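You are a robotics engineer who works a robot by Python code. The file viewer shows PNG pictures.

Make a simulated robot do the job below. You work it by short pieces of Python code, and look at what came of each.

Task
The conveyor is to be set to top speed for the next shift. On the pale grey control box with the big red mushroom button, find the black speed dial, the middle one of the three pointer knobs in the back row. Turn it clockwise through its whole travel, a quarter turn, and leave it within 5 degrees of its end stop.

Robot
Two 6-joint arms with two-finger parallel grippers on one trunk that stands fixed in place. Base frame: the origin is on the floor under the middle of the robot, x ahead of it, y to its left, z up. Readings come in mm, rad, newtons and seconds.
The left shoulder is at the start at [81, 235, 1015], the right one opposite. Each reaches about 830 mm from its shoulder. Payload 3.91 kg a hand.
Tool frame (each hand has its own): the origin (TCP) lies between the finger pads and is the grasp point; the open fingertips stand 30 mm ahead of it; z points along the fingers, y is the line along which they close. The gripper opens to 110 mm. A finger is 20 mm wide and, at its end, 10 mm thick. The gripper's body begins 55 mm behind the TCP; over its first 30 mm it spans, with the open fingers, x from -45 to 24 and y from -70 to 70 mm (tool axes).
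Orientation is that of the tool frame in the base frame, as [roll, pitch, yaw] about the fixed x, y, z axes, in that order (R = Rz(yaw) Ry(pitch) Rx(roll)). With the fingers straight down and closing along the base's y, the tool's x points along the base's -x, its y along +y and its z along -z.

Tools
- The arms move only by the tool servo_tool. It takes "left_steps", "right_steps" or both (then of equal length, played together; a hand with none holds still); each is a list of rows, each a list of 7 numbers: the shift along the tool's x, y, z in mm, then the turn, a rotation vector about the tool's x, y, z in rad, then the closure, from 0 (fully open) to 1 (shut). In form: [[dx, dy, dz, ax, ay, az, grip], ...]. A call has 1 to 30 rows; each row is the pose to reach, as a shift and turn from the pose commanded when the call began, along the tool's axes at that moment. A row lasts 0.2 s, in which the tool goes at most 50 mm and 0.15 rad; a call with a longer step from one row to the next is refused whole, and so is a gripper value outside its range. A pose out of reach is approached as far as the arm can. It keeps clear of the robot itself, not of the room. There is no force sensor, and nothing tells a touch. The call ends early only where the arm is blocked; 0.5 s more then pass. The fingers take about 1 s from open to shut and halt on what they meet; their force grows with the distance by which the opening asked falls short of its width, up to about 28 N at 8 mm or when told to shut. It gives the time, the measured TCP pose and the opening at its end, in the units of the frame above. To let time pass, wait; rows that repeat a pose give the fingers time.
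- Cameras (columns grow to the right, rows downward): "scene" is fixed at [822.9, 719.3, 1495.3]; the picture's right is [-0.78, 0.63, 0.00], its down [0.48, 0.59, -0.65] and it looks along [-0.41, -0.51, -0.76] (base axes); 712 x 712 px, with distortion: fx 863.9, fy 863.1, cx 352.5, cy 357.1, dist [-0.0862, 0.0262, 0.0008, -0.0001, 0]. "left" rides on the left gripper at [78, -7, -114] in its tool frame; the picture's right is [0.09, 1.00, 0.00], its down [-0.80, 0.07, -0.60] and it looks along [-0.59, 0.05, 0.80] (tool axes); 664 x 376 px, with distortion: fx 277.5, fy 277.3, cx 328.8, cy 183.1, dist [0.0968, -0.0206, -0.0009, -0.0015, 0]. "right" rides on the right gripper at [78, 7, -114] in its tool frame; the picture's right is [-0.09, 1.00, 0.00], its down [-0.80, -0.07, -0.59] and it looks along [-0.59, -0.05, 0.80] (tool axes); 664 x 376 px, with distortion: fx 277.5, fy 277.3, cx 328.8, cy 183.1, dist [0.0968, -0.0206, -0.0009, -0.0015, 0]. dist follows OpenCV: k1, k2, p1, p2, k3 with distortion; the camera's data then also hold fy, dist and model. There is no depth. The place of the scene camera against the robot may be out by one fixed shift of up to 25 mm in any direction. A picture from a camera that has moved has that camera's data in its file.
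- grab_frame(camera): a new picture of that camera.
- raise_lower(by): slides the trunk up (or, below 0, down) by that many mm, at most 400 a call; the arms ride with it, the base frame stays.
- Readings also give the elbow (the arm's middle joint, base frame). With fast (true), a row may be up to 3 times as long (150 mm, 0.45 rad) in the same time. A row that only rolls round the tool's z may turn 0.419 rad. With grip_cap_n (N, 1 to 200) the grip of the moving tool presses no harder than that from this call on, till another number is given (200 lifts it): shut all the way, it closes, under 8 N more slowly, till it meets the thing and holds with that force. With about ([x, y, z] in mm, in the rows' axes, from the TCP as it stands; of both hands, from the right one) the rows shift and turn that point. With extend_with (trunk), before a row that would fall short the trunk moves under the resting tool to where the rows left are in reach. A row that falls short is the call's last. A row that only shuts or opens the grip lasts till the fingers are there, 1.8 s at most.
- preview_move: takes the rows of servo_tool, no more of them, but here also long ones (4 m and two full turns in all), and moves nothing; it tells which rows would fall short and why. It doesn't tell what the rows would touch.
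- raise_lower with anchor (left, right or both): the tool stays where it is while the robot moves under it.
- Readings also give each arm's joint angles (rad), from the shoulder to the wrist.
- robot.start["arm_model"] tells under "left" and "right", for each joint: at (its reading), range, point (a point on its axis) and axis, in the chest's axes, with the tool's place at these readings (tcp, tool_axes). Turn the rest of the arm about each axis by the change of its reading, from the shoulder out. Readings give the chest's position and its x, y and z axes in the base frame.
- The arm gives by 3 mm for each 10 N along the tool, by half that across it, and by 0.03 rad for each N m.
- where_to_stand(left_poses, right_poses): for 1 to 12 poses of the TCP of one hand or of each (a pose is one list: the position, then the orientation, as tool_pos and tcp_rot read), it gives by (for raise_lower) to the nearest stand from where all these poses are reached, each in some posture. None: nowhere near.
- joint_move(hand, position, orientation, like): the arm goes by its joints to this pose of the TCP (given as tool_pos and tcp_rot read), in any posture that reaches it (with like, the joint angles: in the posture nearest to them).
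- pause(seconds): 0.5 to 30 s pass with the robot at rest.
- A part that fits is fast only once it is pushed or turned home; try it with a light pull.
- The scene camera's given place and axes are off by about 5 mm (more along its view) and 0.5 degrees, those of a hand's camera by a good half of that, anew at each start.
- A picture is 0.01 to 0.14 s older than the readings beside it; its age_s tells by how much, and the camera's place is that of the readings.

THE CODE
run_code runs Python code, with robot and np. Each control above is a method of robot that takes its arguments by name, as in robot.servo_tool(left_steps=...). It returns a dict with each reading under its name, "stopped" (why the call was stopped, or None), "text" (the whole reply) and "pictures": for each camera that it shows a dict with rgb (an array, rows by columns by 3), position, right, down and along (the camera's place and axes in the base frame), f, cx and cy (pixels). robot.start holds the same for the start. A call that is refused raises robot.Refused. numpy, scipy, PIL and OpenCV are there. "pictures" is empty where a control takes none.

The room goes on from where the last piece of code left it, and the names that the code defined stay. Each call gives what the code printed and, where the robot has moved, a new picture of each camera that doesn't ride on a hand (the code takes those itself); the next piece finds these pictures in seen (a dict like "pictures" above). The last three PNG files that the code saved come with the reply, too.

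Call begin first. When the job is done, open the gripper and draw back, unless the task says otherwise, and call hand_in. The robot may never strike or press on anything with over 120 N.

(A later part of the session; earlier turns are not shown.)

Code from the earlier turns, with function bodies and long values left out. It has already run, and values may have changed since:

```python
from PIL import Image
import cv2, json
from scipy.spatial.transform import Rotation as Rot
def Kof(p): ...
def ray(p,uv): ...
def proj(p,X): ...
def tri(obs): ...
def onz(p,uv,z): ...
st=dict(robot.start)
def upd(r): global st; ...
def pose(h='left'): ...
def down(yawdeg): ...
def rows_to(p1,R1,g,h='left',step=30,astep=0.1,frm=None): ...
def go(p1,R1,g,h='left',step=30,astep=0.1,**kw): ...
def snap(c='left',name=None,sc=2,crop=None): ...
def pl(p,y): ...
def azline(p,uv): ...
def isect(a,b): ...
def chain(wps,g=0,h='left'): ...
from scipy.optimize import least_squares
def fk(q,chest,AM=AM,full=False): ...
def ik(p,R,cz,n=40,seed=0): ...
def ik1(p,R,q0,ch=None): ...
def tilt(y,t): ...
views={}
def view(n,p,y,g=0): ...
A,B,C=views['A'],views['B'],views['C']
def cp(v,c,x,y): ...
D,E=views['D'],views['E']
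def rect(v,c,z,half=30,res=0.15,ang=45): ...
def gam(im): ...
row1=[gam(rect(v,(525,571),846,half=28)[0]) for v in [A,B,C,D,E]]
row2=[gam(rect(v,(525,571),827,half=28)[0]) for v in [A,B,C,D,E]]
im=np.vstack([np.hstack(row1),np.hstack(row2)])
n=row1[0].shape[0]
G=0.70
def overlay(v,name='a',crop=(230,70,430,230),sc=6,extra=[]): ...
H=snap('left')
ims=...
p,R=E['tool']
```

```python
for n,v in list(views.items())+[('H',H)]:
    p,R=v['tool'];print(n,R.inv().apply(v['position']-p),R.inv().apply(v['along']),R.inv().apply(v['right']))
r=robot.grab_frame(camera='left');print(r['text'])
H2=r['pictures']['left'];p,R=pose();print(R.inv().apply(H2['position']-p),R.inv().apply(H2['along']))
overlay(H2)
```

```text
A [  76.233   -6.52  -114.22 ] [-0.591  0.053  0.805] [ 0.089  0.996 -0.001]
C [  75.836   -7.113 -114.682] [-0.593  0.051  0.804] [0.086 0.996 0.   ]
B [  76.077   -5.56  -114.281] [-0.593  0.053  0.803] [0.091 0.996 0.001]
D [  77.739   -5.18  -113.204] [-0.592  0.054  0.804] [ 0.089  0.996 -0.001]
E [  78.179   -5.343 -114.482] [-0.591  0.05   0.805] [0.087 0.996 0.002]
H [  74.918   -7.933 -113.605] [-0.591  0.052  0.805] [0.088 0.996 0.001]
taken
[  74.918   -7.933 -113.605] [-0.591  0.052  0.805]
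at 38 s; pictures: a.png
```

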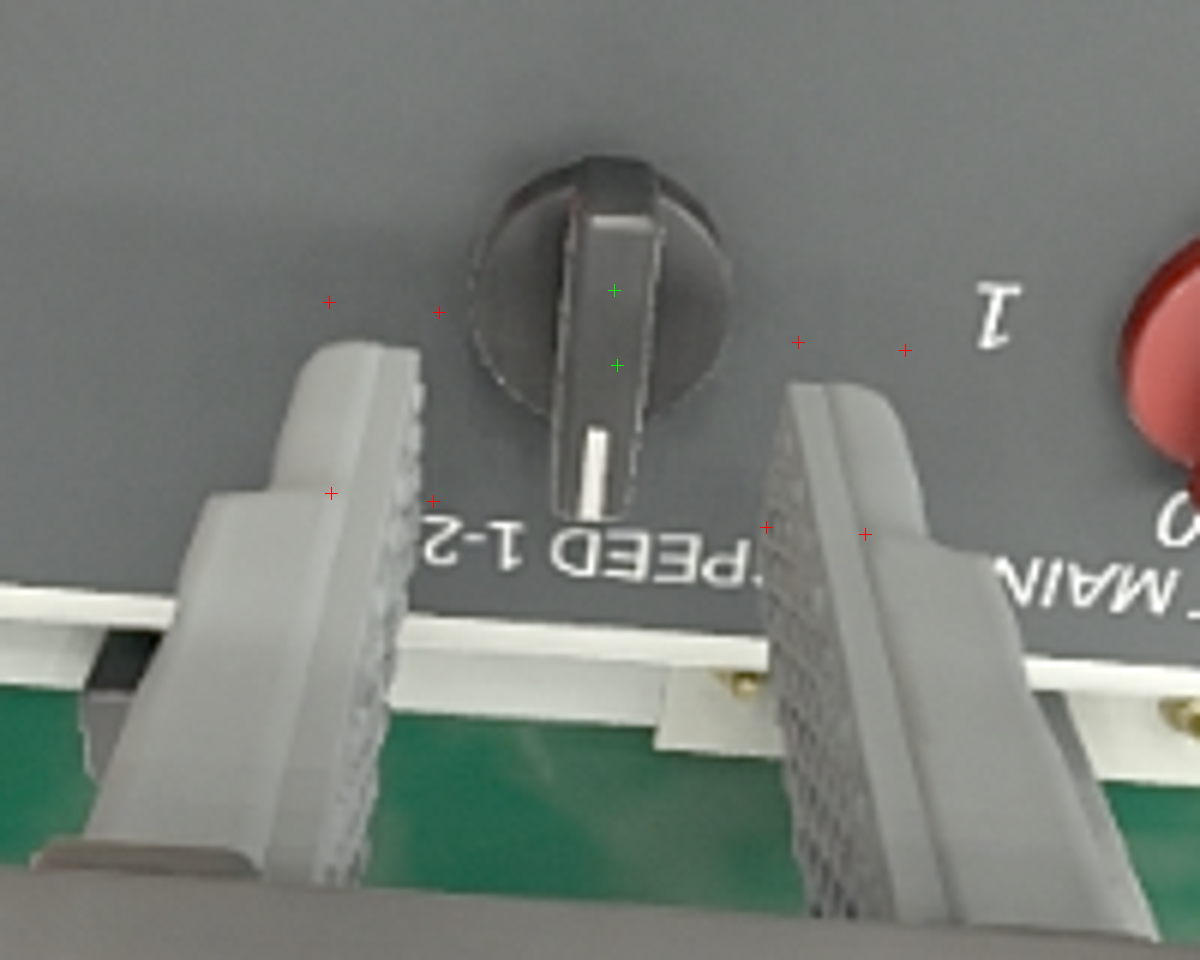

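```python
allv=list(views.values())+[H]
Rm=Rot.from_matrix([v['tool'][1].inv().as_matrix()@np.array([v['right'],v['down'],v['along']]).T for v in allv]).mean()
def camT(x=np.zeros(6),rgb=None):
    M=(Rot.from_rotvec(x[3:])*Rm).as_matrix()
    return dict(H,position=np.array([77.7,-6.8,-114.1])+x[:3],right=M[:,0],down=M[:,1],along=M[:,2],rgb=rgb)
TP=[(10,-55,30),(-10,-55,30),(10,55,30),(-10,55,30),(10,-16.65,30),(10,16.65,30)]
TU=np.array([(228.5,121.5),(233,151.5),(427.7,138.5),(418,165.5),(230+418/6-.5,70+349/6-.5),(230+790/6-.5,70+383/6-.5)])
print(proj(camT(),TP)-TU)
s=least_squares(lambda x:np.r_[(proj(camT(x),TP)-TU).ravel()/0.7,x[:3]/2,x[3:]/0.004],np.zeros(6));xm=s.x;print(xm,proj(camT(xm),TP)-TU)
def rectT(v,zt,half=28,res=0.08):
    n=int(2*half/res);u=(np.arange(n)-(n-1)/2)*res
    U,Vv=np.meshgrid(u,u)
    X=np.stack([Vv,-U,np.full((n,n),zt)],-1)
    uv=proj(camT(xm),X.reshape(-1,3)).reshape(n,n,2).astype(np.float32)
    im=gam(cv2.remap(v['rgb'],uv[...,0],uv[...,1],cv2.INTER_CUBIC))
    cv2.drawMarker(im,(n//2,n//2),(255,0,0),cv2.MARKER_CROSS,30,1)
    for a in(-17.5,17.5): cv2.line(im,(n//2-60,int(n/2+a/res)),(n//2+60,int(n/2+a/res)),(0,255,0),1)
    return im
Image.fromarray(np.hstack([rectT(H,889.5-846),rectT(H,889.5-827)])).save('a.png')
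```

```text
[[ 0.984 -2.485]
 [ 1.026 -0.383]
 [-0.668 -3.053]
 [-1.045 -0.34 ]
 [ 1.381 -2.141]
 [-1.45  -2.897]]
[ 0.376 -0.019  1.916  0.    -0.001 -0.001] [[ 0.095 -0.729]
 [ 0.21   1.479]
 [ 0.133 -1.052]
 [-0.407  1.722]
 [ 1.127 -0.304]
 [-1.209 -0.988]]
at 38 s; pictures: a.png
```

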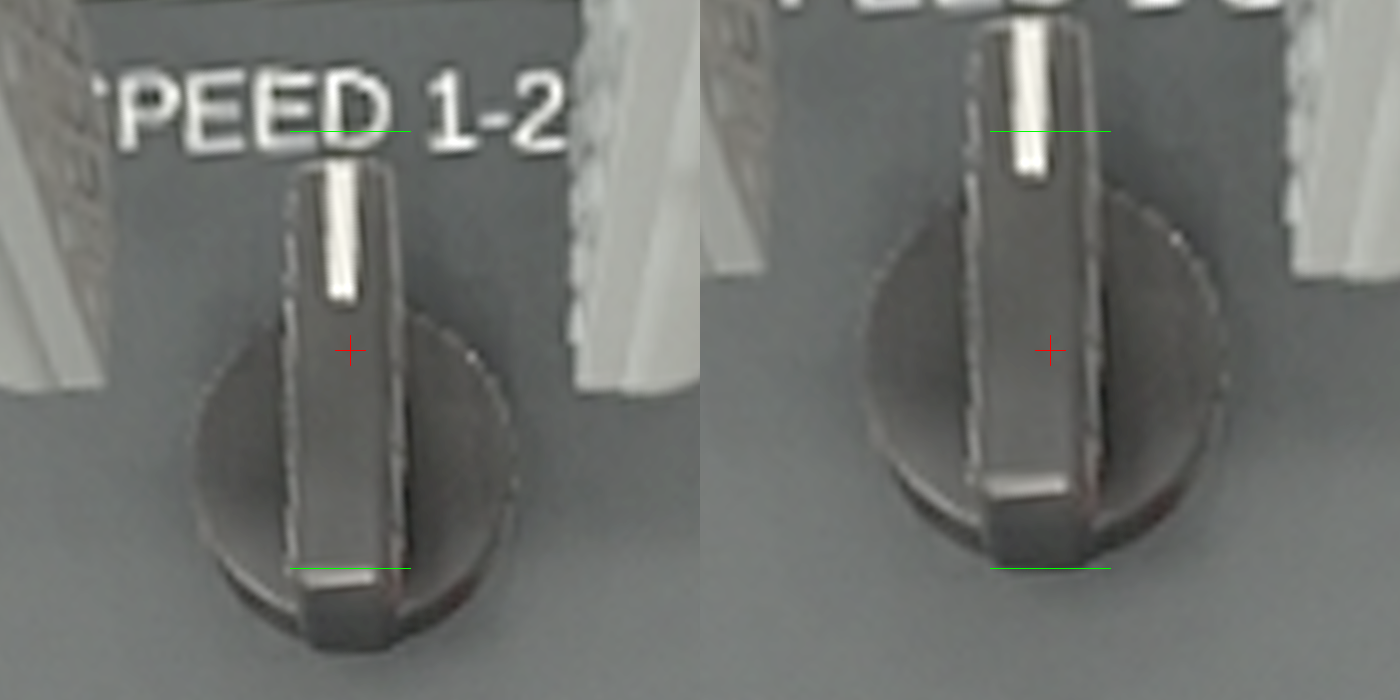

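```python
go((524.6,570.8,861),down(45.3),G,step=5)
upd(robot.pause(seconds=0.5));print(pose()[0])
H3=snap('left')
Image.fromarray(np.hstack([rectT(H3,861-844.5),rectT(H3,861-825.5)])).save('a.png')
```

```text
stopped None pos [525.5 570.8 861.4] err [0.9 0.  0.4] roterr deg [ 0.307  0.228 -0.059] w 33.3 q [0.492, 0.846, 0.0, 1.093, 0.757, -1.712, 0.557] elbow [242.4, 485.5, 1028.3]
[525.4 570.7 861.5]
at 40 s; pictures: scene, left.png, a.png
```

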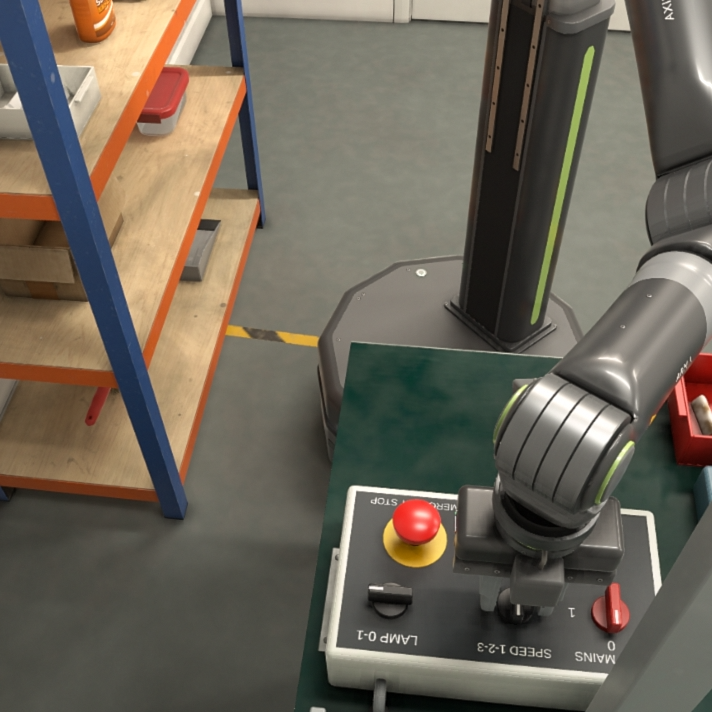

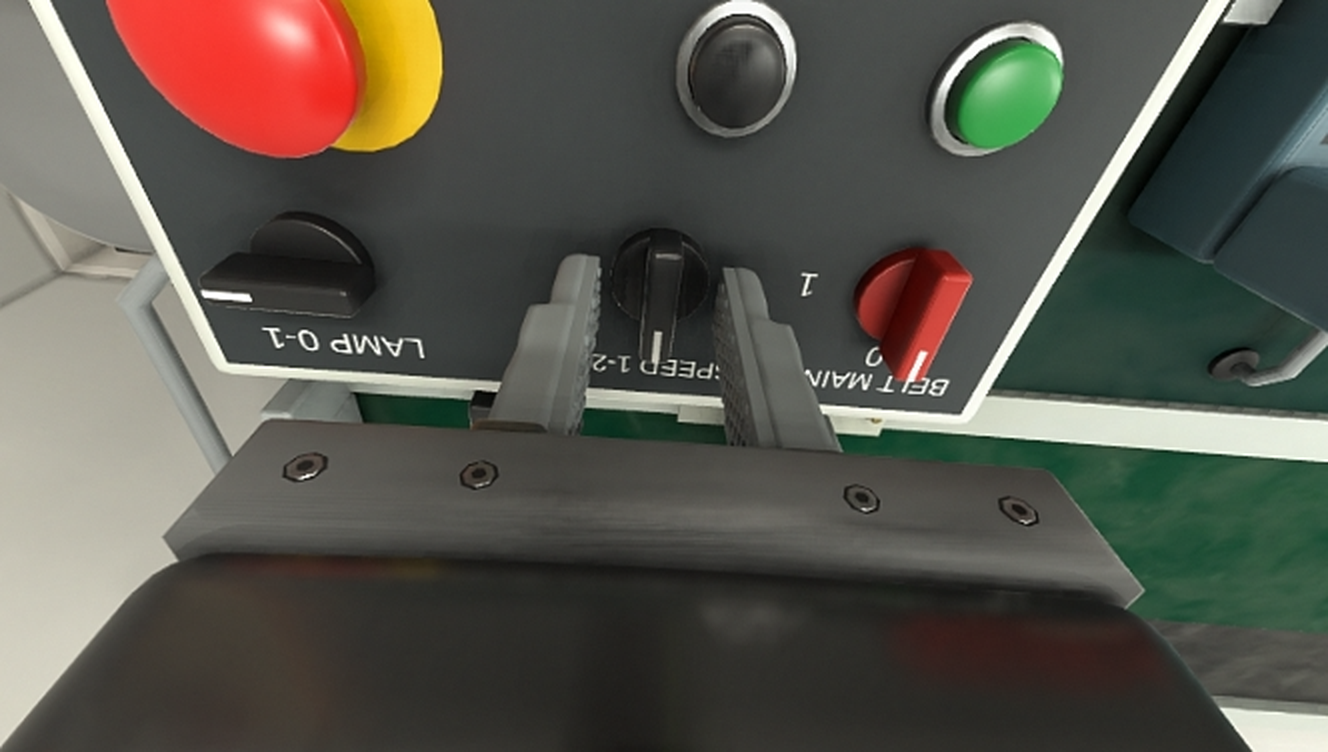

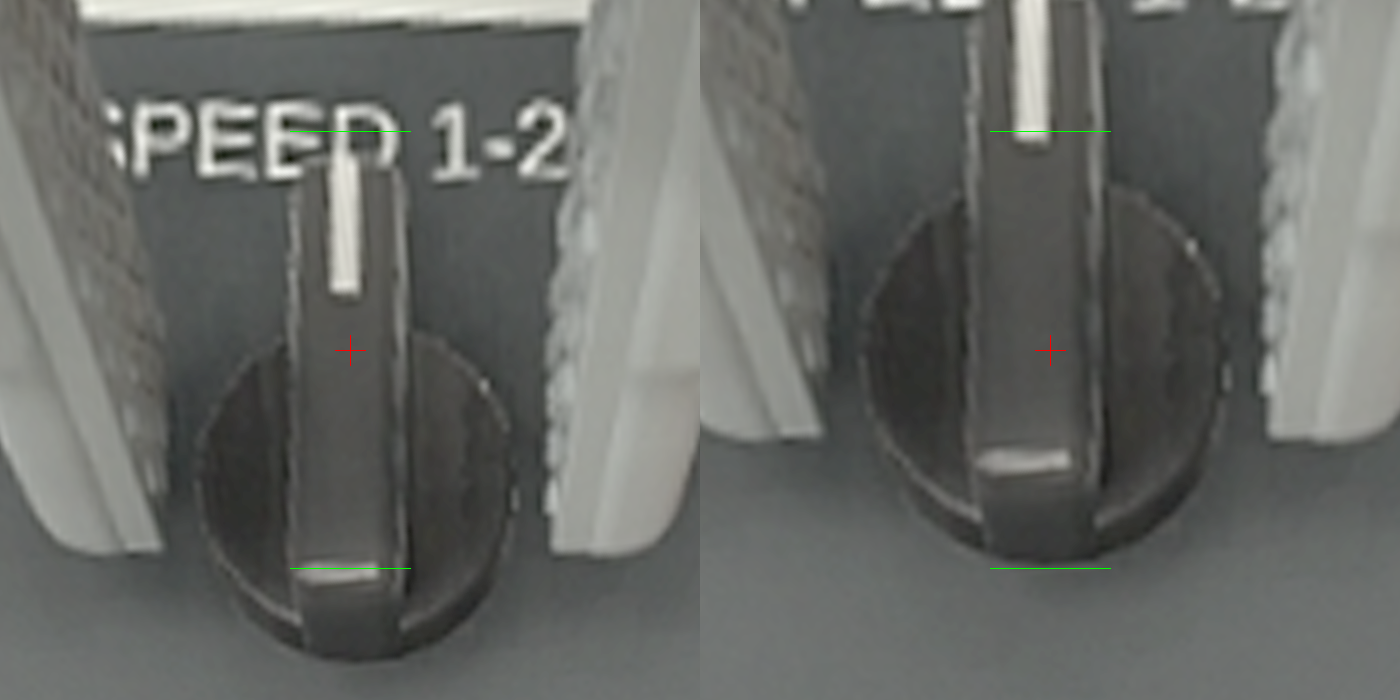

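```python
PC=np.array((524.2,570.4,860.3))
go(PC,down(45.3),G)
go(PC,down(45.3),1.0,grip_cap_n=20)
upd(robot.pause(seconds=0.6));print(pose()[0],st['left_width'])
H4=snap('left','g0')
go(PC,down(33),1.0,astep=0.04)
upd(robot.pause(seconds=0.5));print(pose()[0],st['left_width'])
H5=snap('left')
Image.fromarray(np.hstack([rectT(H4,16),rectT(H5,16)])).save('a.png')
```

```text
stopped None pos [525.2 569.9 860.8] err [ 1.  -0.5  0.5] roterr deg [ 0.226  0.147 -0.06 ] w 33.3 q [0.49, 0.846, 0.0, 1.093, 0.757, -1.71, 0.555] elbow [243.6, 485.4, 1028.8]
stopped None pos [525.4 570.1 860.6] err [ 1.2 -0.3  0.3] roterr deg [-0.098  0.145 -0.232] w 8.9 q [0.494, 0.846, 0.0, 1.082, 0.761, -1.709, 0.545] elbow [243.0, 488.2, 1028.7]
[525.4 570.1 860.6] 8.9
stopped None pos [525.5 570.  860.6] err [ 1.3 -0.4  0.3] roterr deg [-0.122  0.126  0.036] w 8.9 q [0.496, 0.846, 0.0, 1.08, 0.761, -1.71, 0.333] elbow [244.5, 484.6, 1032.0]
[525.5 570.  860.6] 8.9
at 46 s; pictures: scene, g0.png, left.png, a.png
```

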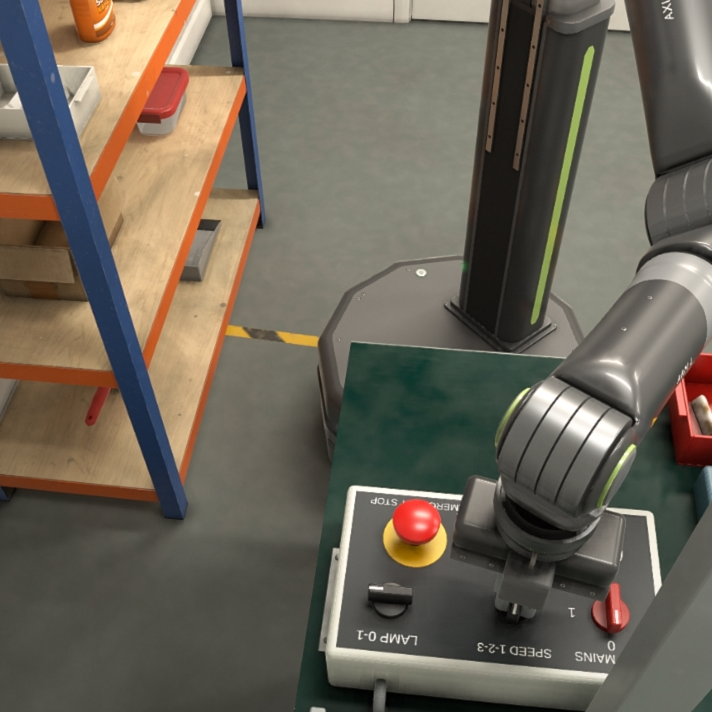

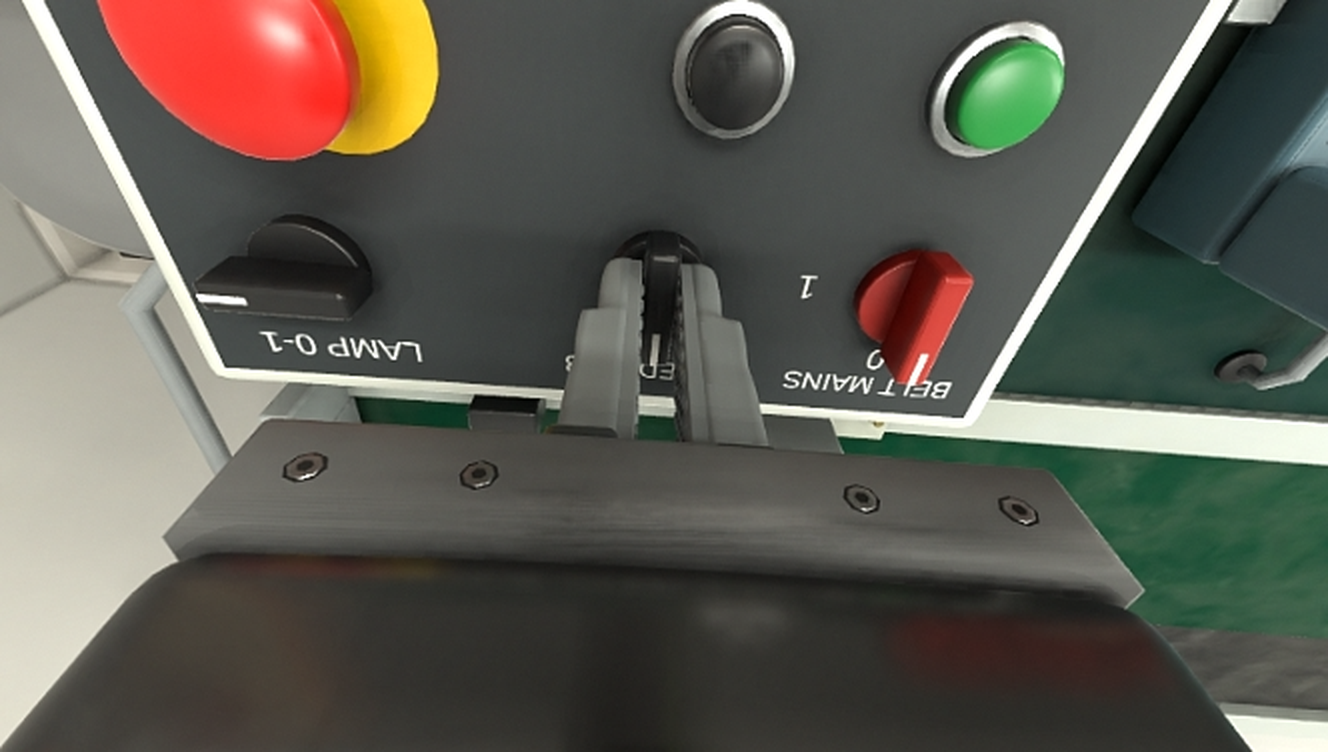

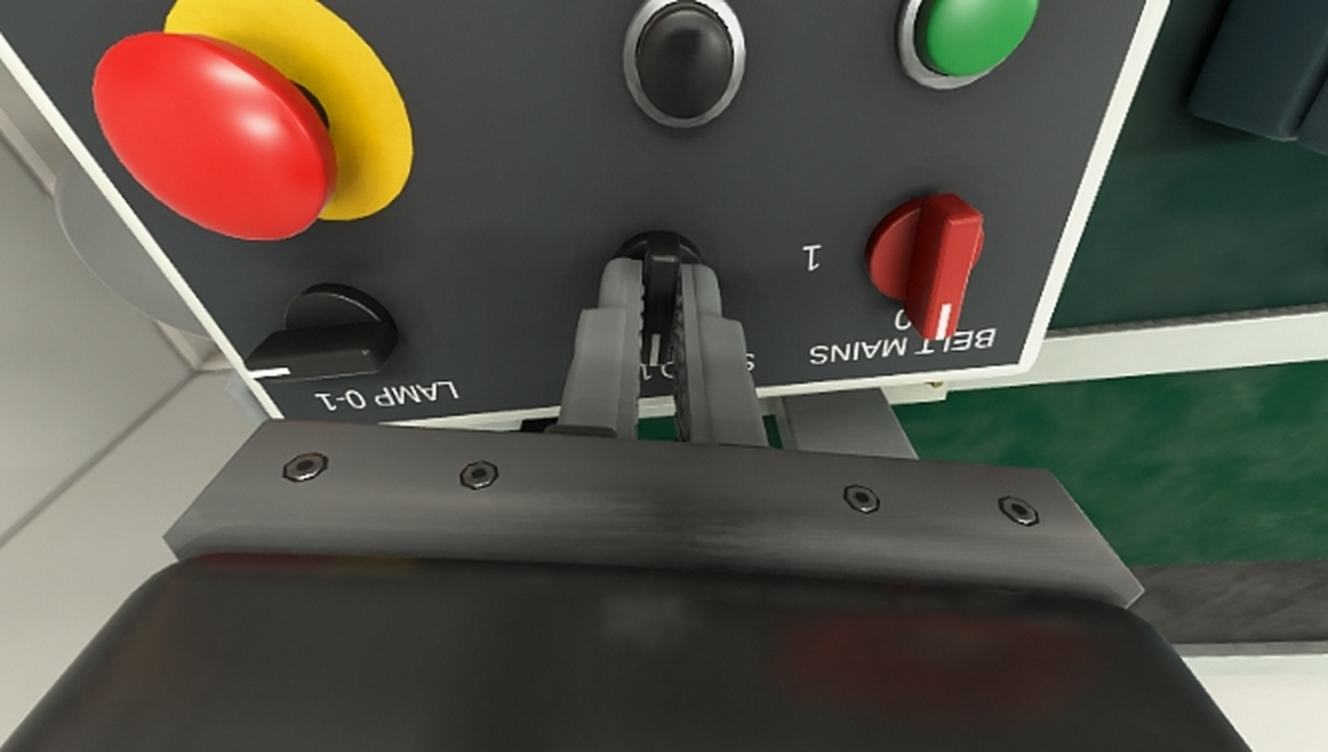

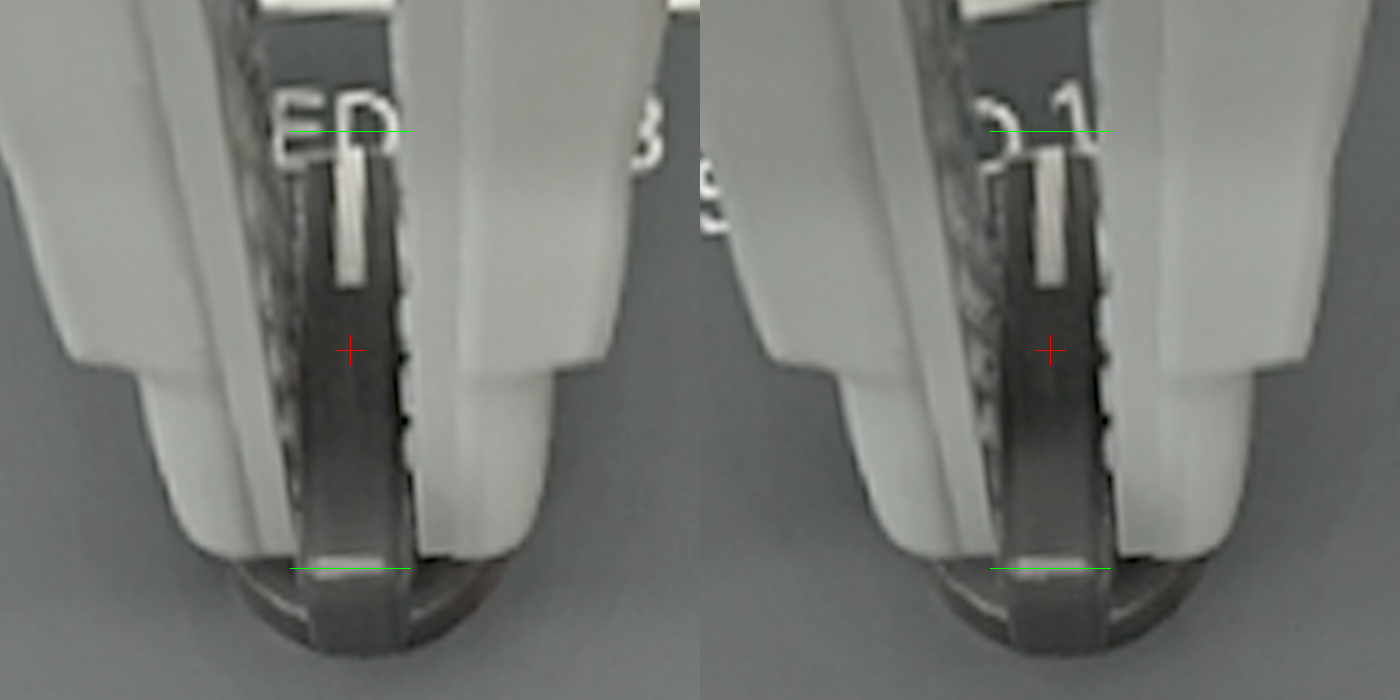

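```python
go(PC,down(0),1.0,astep=0.05)
H6=snap('left','g0')
if st['stopped'] is None and st['left_width']<10:
    go(PC,down(-40),1.0,astep=0.05)
upd(robot.pause(seconds=0.5));print(pose()[0],st['left_width'])
H7=snap('left')
Image.fromarray(np.hstack([rectT(H6,16),rectT(H7,16)])).save('a.png')
```

```text
stopped None pos [525.6 569.8 860.6] err [ 1.4 -0.6  0.3] roterr deg [-0.091  0.286  0.091] w 8.9 q [0.496, 0.845, 0.0, 1.082, 0.757, -1.712, -0.239] elbow [242.1, 484.1, 1026.6]
stopped None pos [525.4 569.5 860.6] err [ 1.2 -0.9  0.3] roterr deg [0.004 0.146 0.146] w 8.9 q [0.49, 0.846, 0.0, 1.091, 0.761, -1.712, -0.932] elbow [243.0, 484.3, 1027.6]
[525.4 569.5 860.6] 8.9
at 52 s; pictures: scene, g0.png, left.png, a.png
```

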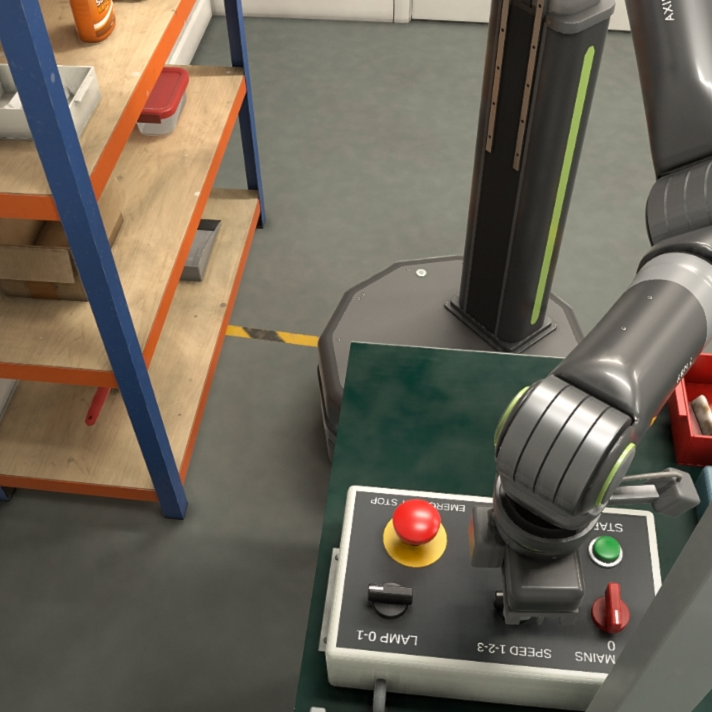

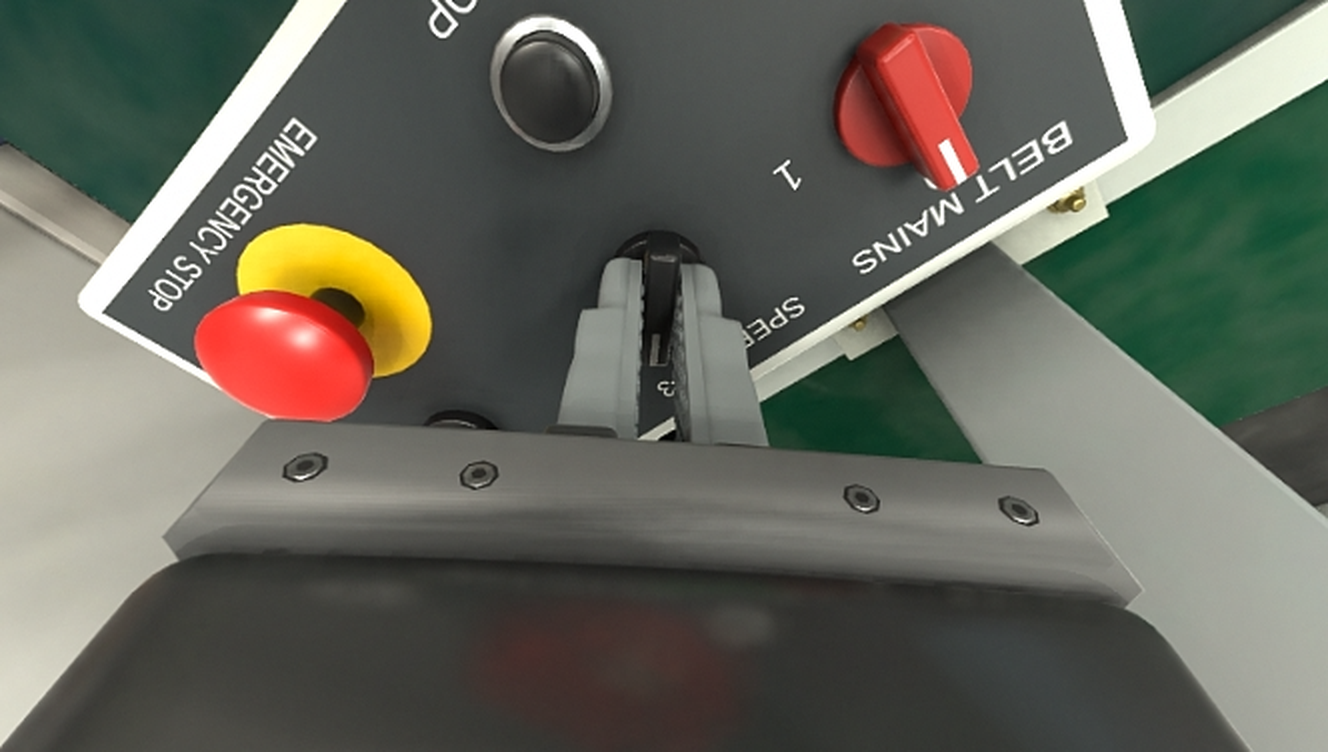

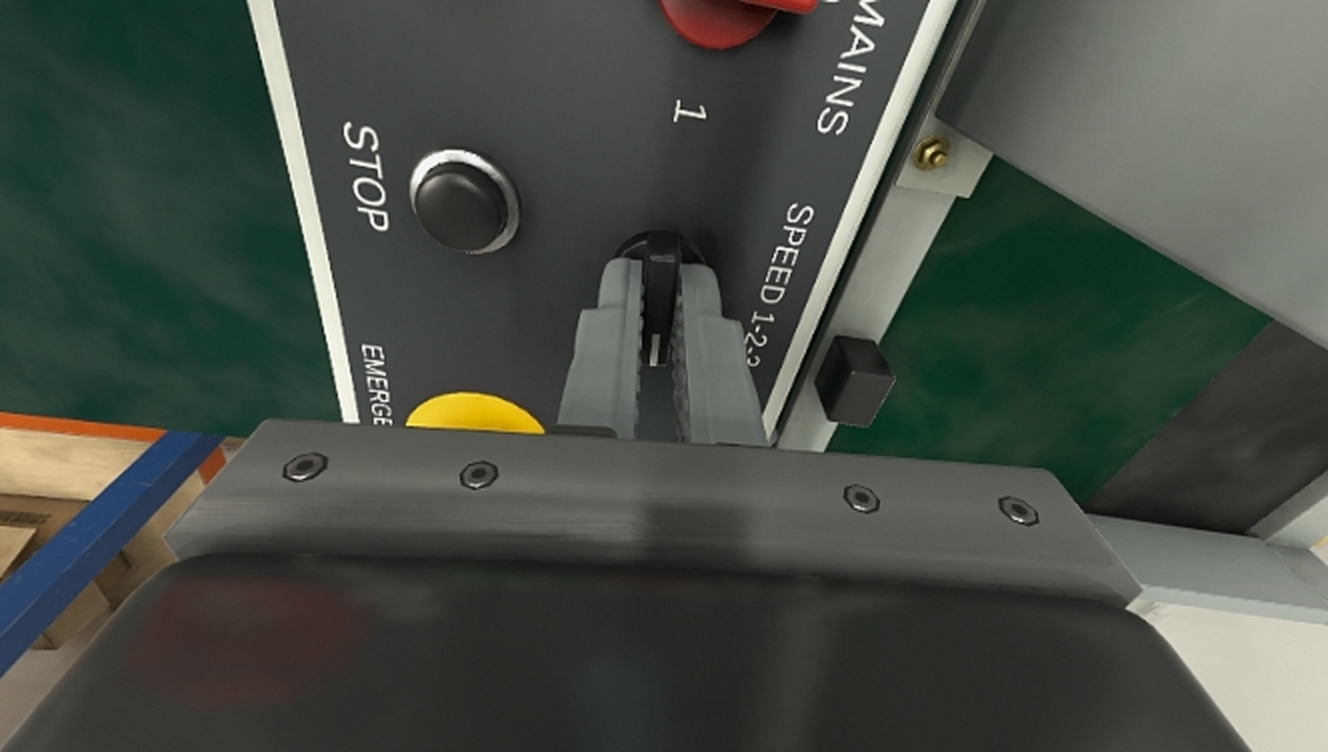

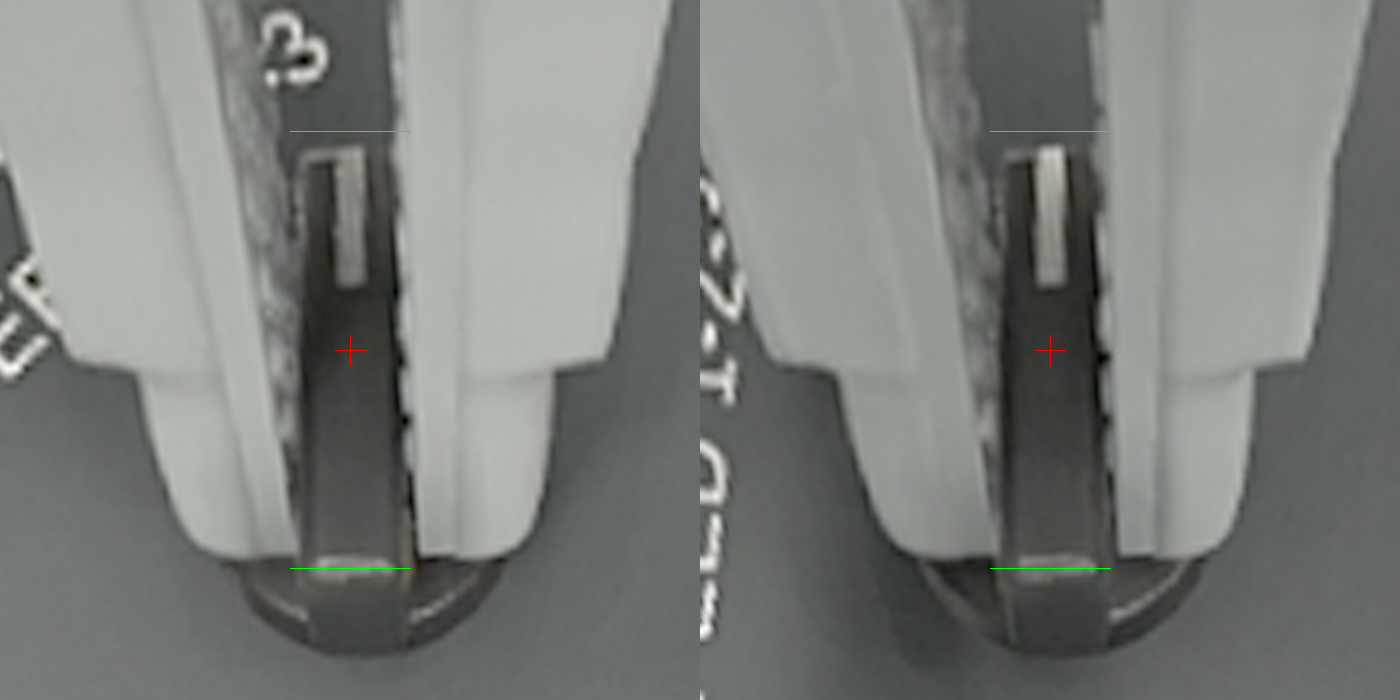

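```python
ims=[]
def stripe(v,zt=16):
    im=rectT(v,zt).astype(float)[165:280,320:380].mean(2)
    w=np.clip(im-np.percentile(im,55),0,None)
    return round(float(((w.sum(0)*np.arange(320,380)).sum()/w.sum()-349.5)*0.08),2)
print('ref',stripe(H4),stripe(H7))
for y in [-43,-44.7,-46.2,-47.5]:
    go(PC,down(y),1.0,astep=0.015)
    v=robot.grab_frame(camera='left')['pictures']['left'];ims.append(rectT(v,16)[:,150:550])
    print('   yaw',y,'stripe mm',stripe(v))
    if st['left_width']>9.15 or abs(stripe(v)-stripe(H7))>0.25: break
Image.fromarray(np.hstack(ims)).save('a.png')
```

```text
ref 0.03 0.06
stopped None pos [525.4 569.4 860.6] err [ 1.2 -1.   0.3] roterr deg [ 0.012  0.146 -0.12 ] w 8.9 q [0.489, 0.846, 0.0, 1.094, 0.763, -1.71, -0.99] elbow [243.0, 484.3, 1027.6]
   yaw -43 stripe mm 0.05
stopped None pos [525.4 569.4 860.6] err [ 1.2 -1.   0.3] roterr deg [0.145 0.099 0.204] w 8.9 q [0.487, 0.848, 0.0, 1.1, 0.764, -1.712, -1.011] elbow [240.8, 486.0, 1027.4]
   yaw -44.7 stripe mm 0.04
stopped None pos [525.3 569.4 860.6] err [ 1.1 -1.   0.3] roterr deg [0.147 0.096 0.845] w 9.0 q [0.487, 0.848, 0.0, 1.098, 0.764, -1.71, -1.025] elbow [240.8, 486.0, 1027.4]
   yaw -46.2 stripe mm -0.06
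stopped None pos [525.3 569.5 860.6] err [ 1.1 -0.9  0.3] roterr deg [-0.016  0.017  0.942] w 9.1 q [0.487, 0.848, 0.0, 1.098, 0.764, -1.71, -1.045] elbow [240.8, 486.0, 1027.4]
   yaw -47.5 stripe mm -0.24
at 55 s; pictures: scene, a.png
```

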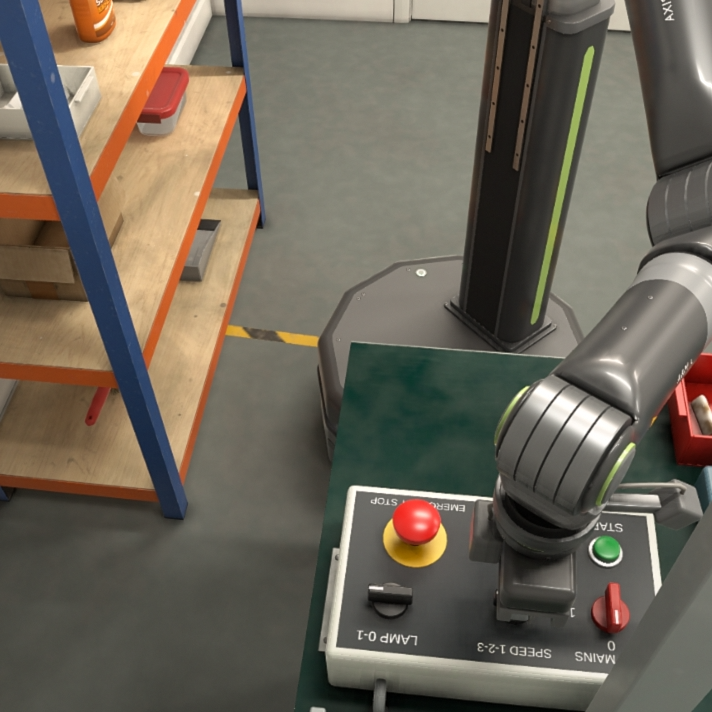

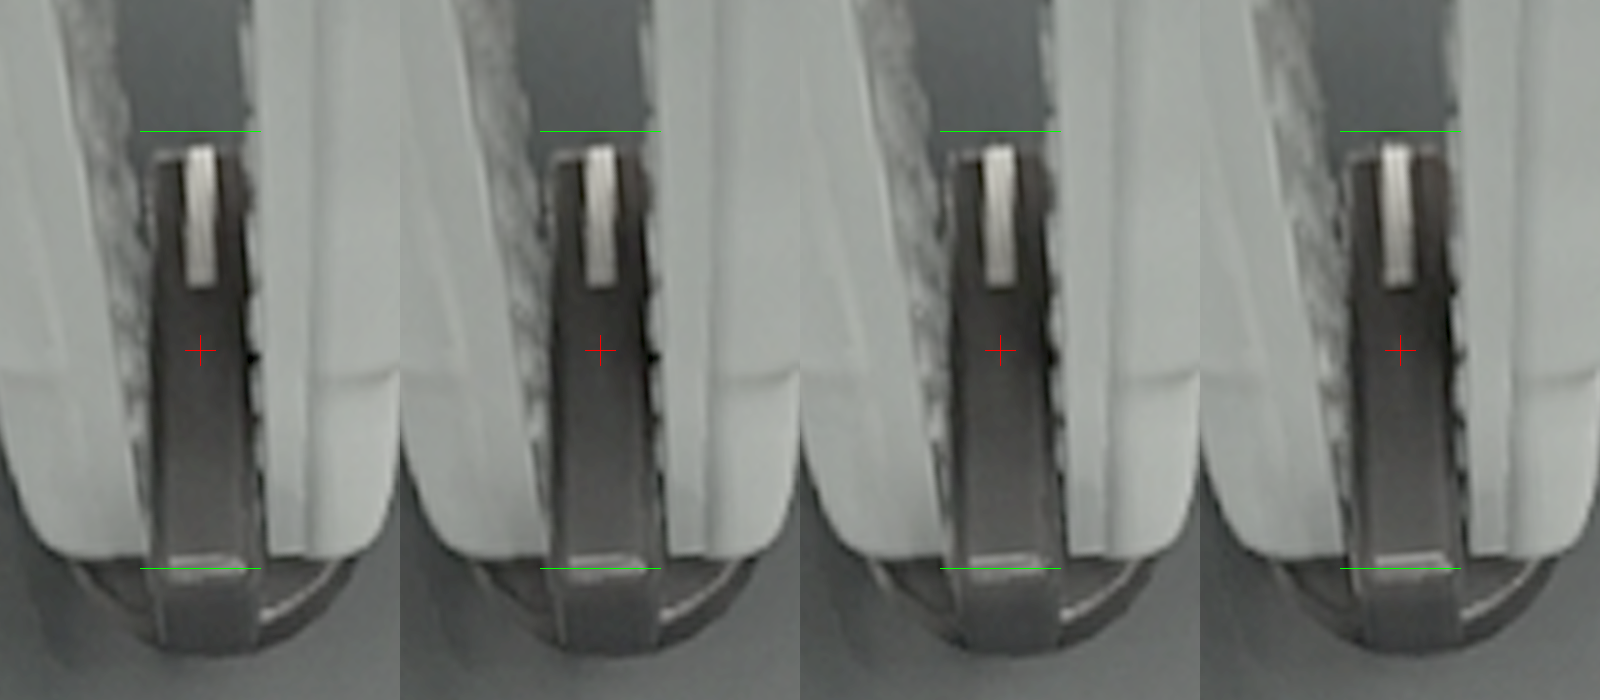

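```python
go(PC,down(-45.8),1.0,astep=0.015)
go(PC,down(-45.8),0.72)
upd(robot.pause(seconds=0.6));print(st['left_width'])
H8=robot.grab_frame(camera='left')['pictures']['left']
assert st['left_width']>25
go(PC+[0,0,45],down(-45.8),0.72,step=8)
upd(robot.pause(seconds=0.5))
H9=snap('left')
Image.fromarray(np.hstack([rectT(H8,16),rectT(H9,61)])).save('a.png')
```

```text
stopped None pos [525.2 569.6 860.7] err [ 1.  -0.8  0.4] roterr deg [-0.025 -0.057  0.445] w 9.3 q [0.487, 0.848, 0.0, 1.098, 0.768, -1.709, -1.025] elbow [241.0, 488.2, 1026.9]
stopped None pos [524.4 569.3 862.2] err [ 0.2 -1.1  1.9] roterr deg [-0.064  0.065 -0.013] w 30.9 q [0.489, 0.85, 0.0, 1.096, 0.768, -1.712, -1.033] elbow [242.9, 487.2, 1029.0]
30.9
stopped None pos [523.3 571.7 903.7] err [-0.9  1.3 -1.6] roterr deg [-0.143  0.148 -0.013] w 30.9 q [0.511, 0.904, 0.0, 1.168, 0.82, -1.801, -0.991] elbow [242.5, 496.7, 1042.8]
at 60 s; pictures: scene, left.png, a.png
```

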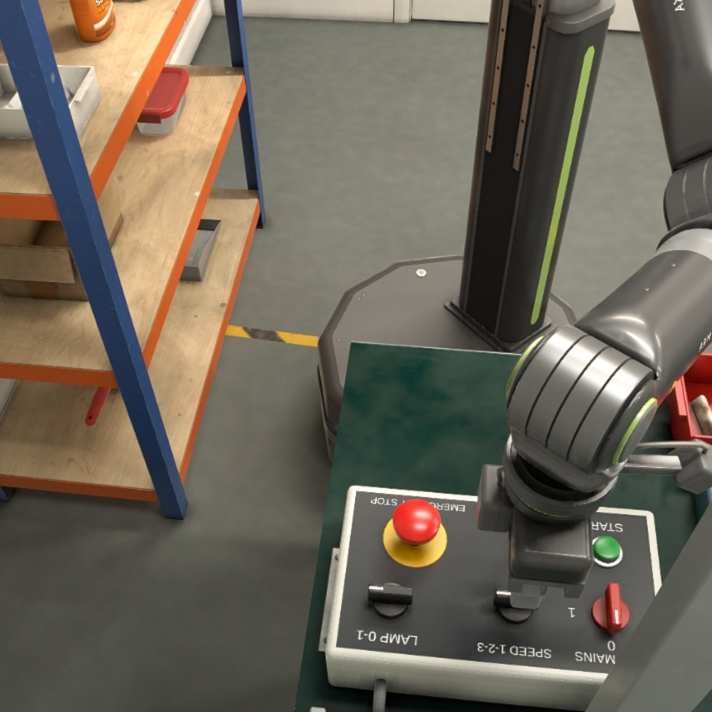

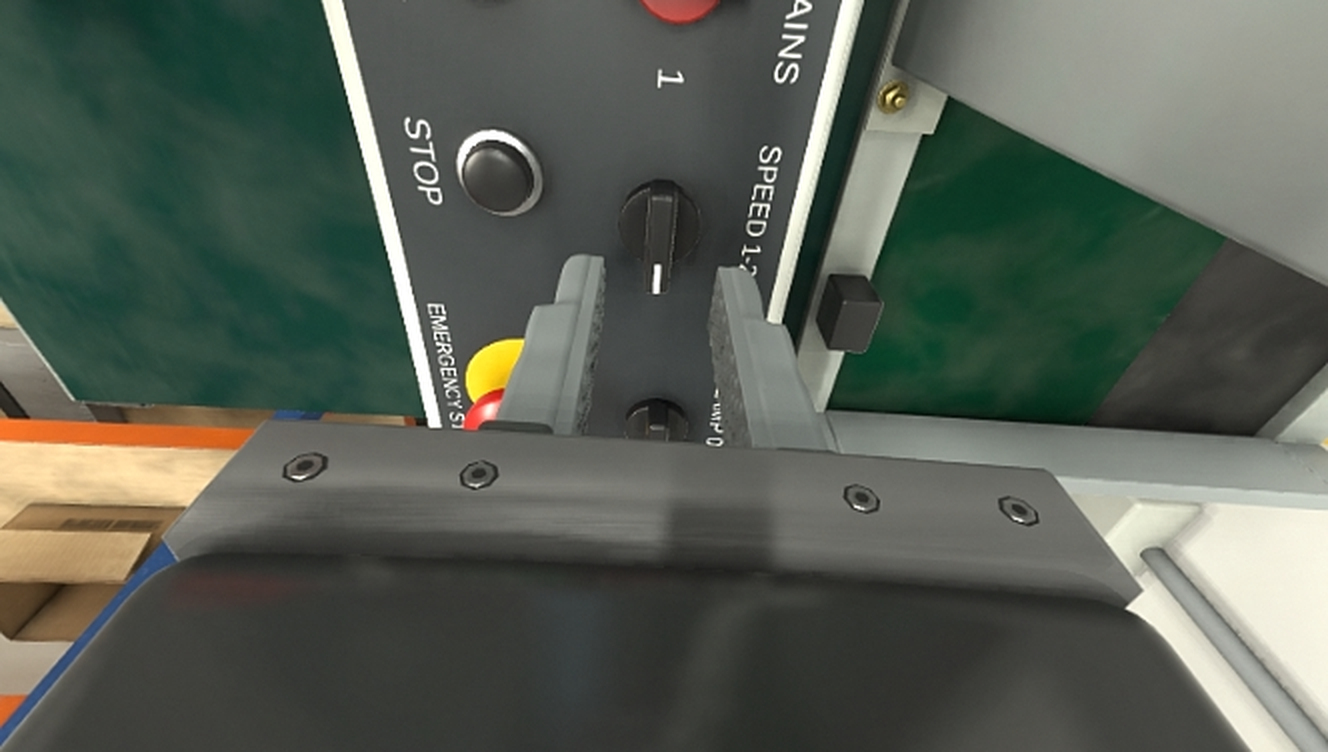

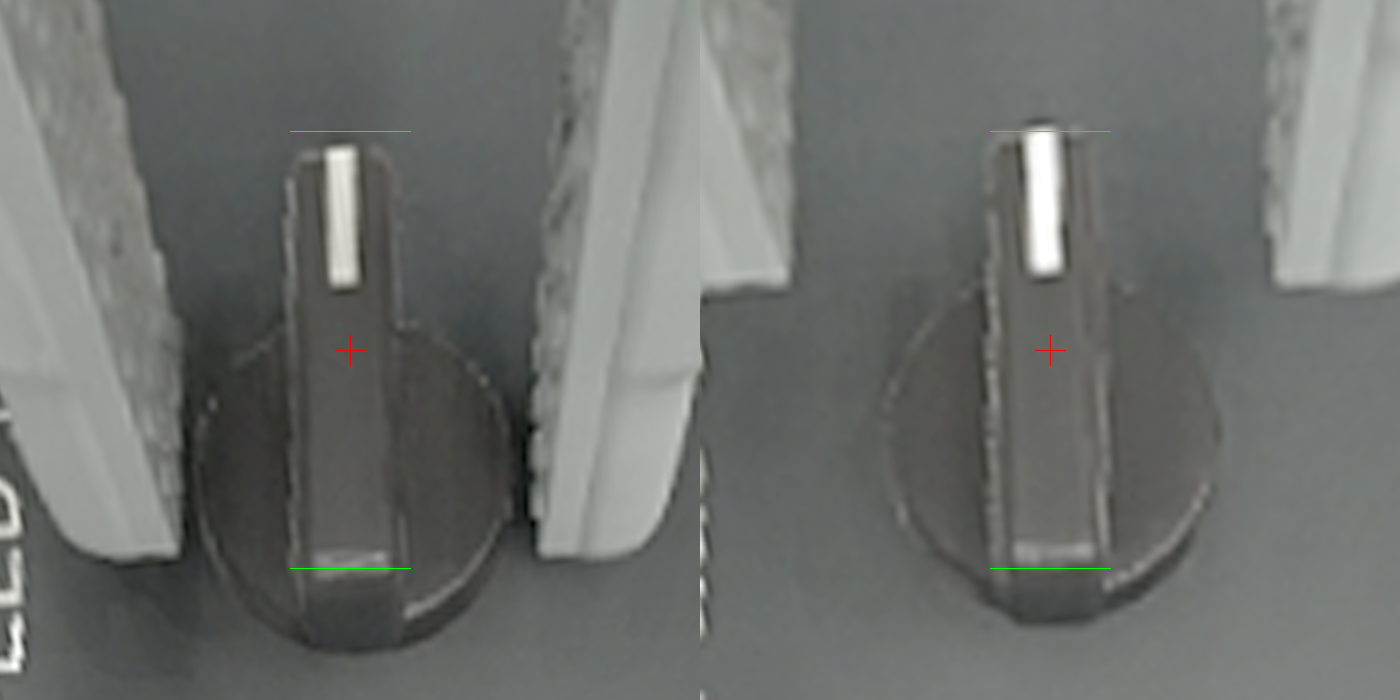

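```python
go((490,535,925),down(-45),0.72)
view('F',(485,530,915),45)
Fv=views['F']
go((430,500,990),down(45),0)
upd(robot.pause(seconds=2))
Vf=snap('left')
top=np.hstack([rect(v,(520,545),823,half=130,res=0.35)[0][120:620] for v in (A,Fv)])
bot=np.hstack([gam(rect(v,(525,571),846,half=26,res=0.07)[0])[120:620] for v in (A,Fv)])
Image.fromarray(np.vstack([top,bot])).save('a.png')
```

```text
stopped None pos [488.9 532.5 924.1] err [-1.1 -2.5 -0.9] roterr deg [-0.024  0.024  0.046] w 30.9 q [0.386, 0.96, 0.0, 1.459, 0.942, -1.876, -0.784] elbow [206.5, 512.7, 1043.7]
stopped None pos [484.1 529.5 915.1] err [-0.9 -0.5  0.1] roterr deg [-0.186 -0.105 -0.161] w 109.7 q [0.356, 0.955, 0.0, 1.48, 0.944, -1.857, 0.798] elbow [199.9, 513.4, 1035.7]
stopped None pos [430.9 498.5 988.5] err [ 0.9 -1.5 -1.5] roterr deg [-0.024 -0.105 -0.161] w 109.7 q [0.248, 1.194, 0.0, 1.806, 1.26, -1.883, 1.079] elbow [154.8, 560.7, 1095.5]
at 68 s; pictures: scene, F.png, left.png, a.png
```

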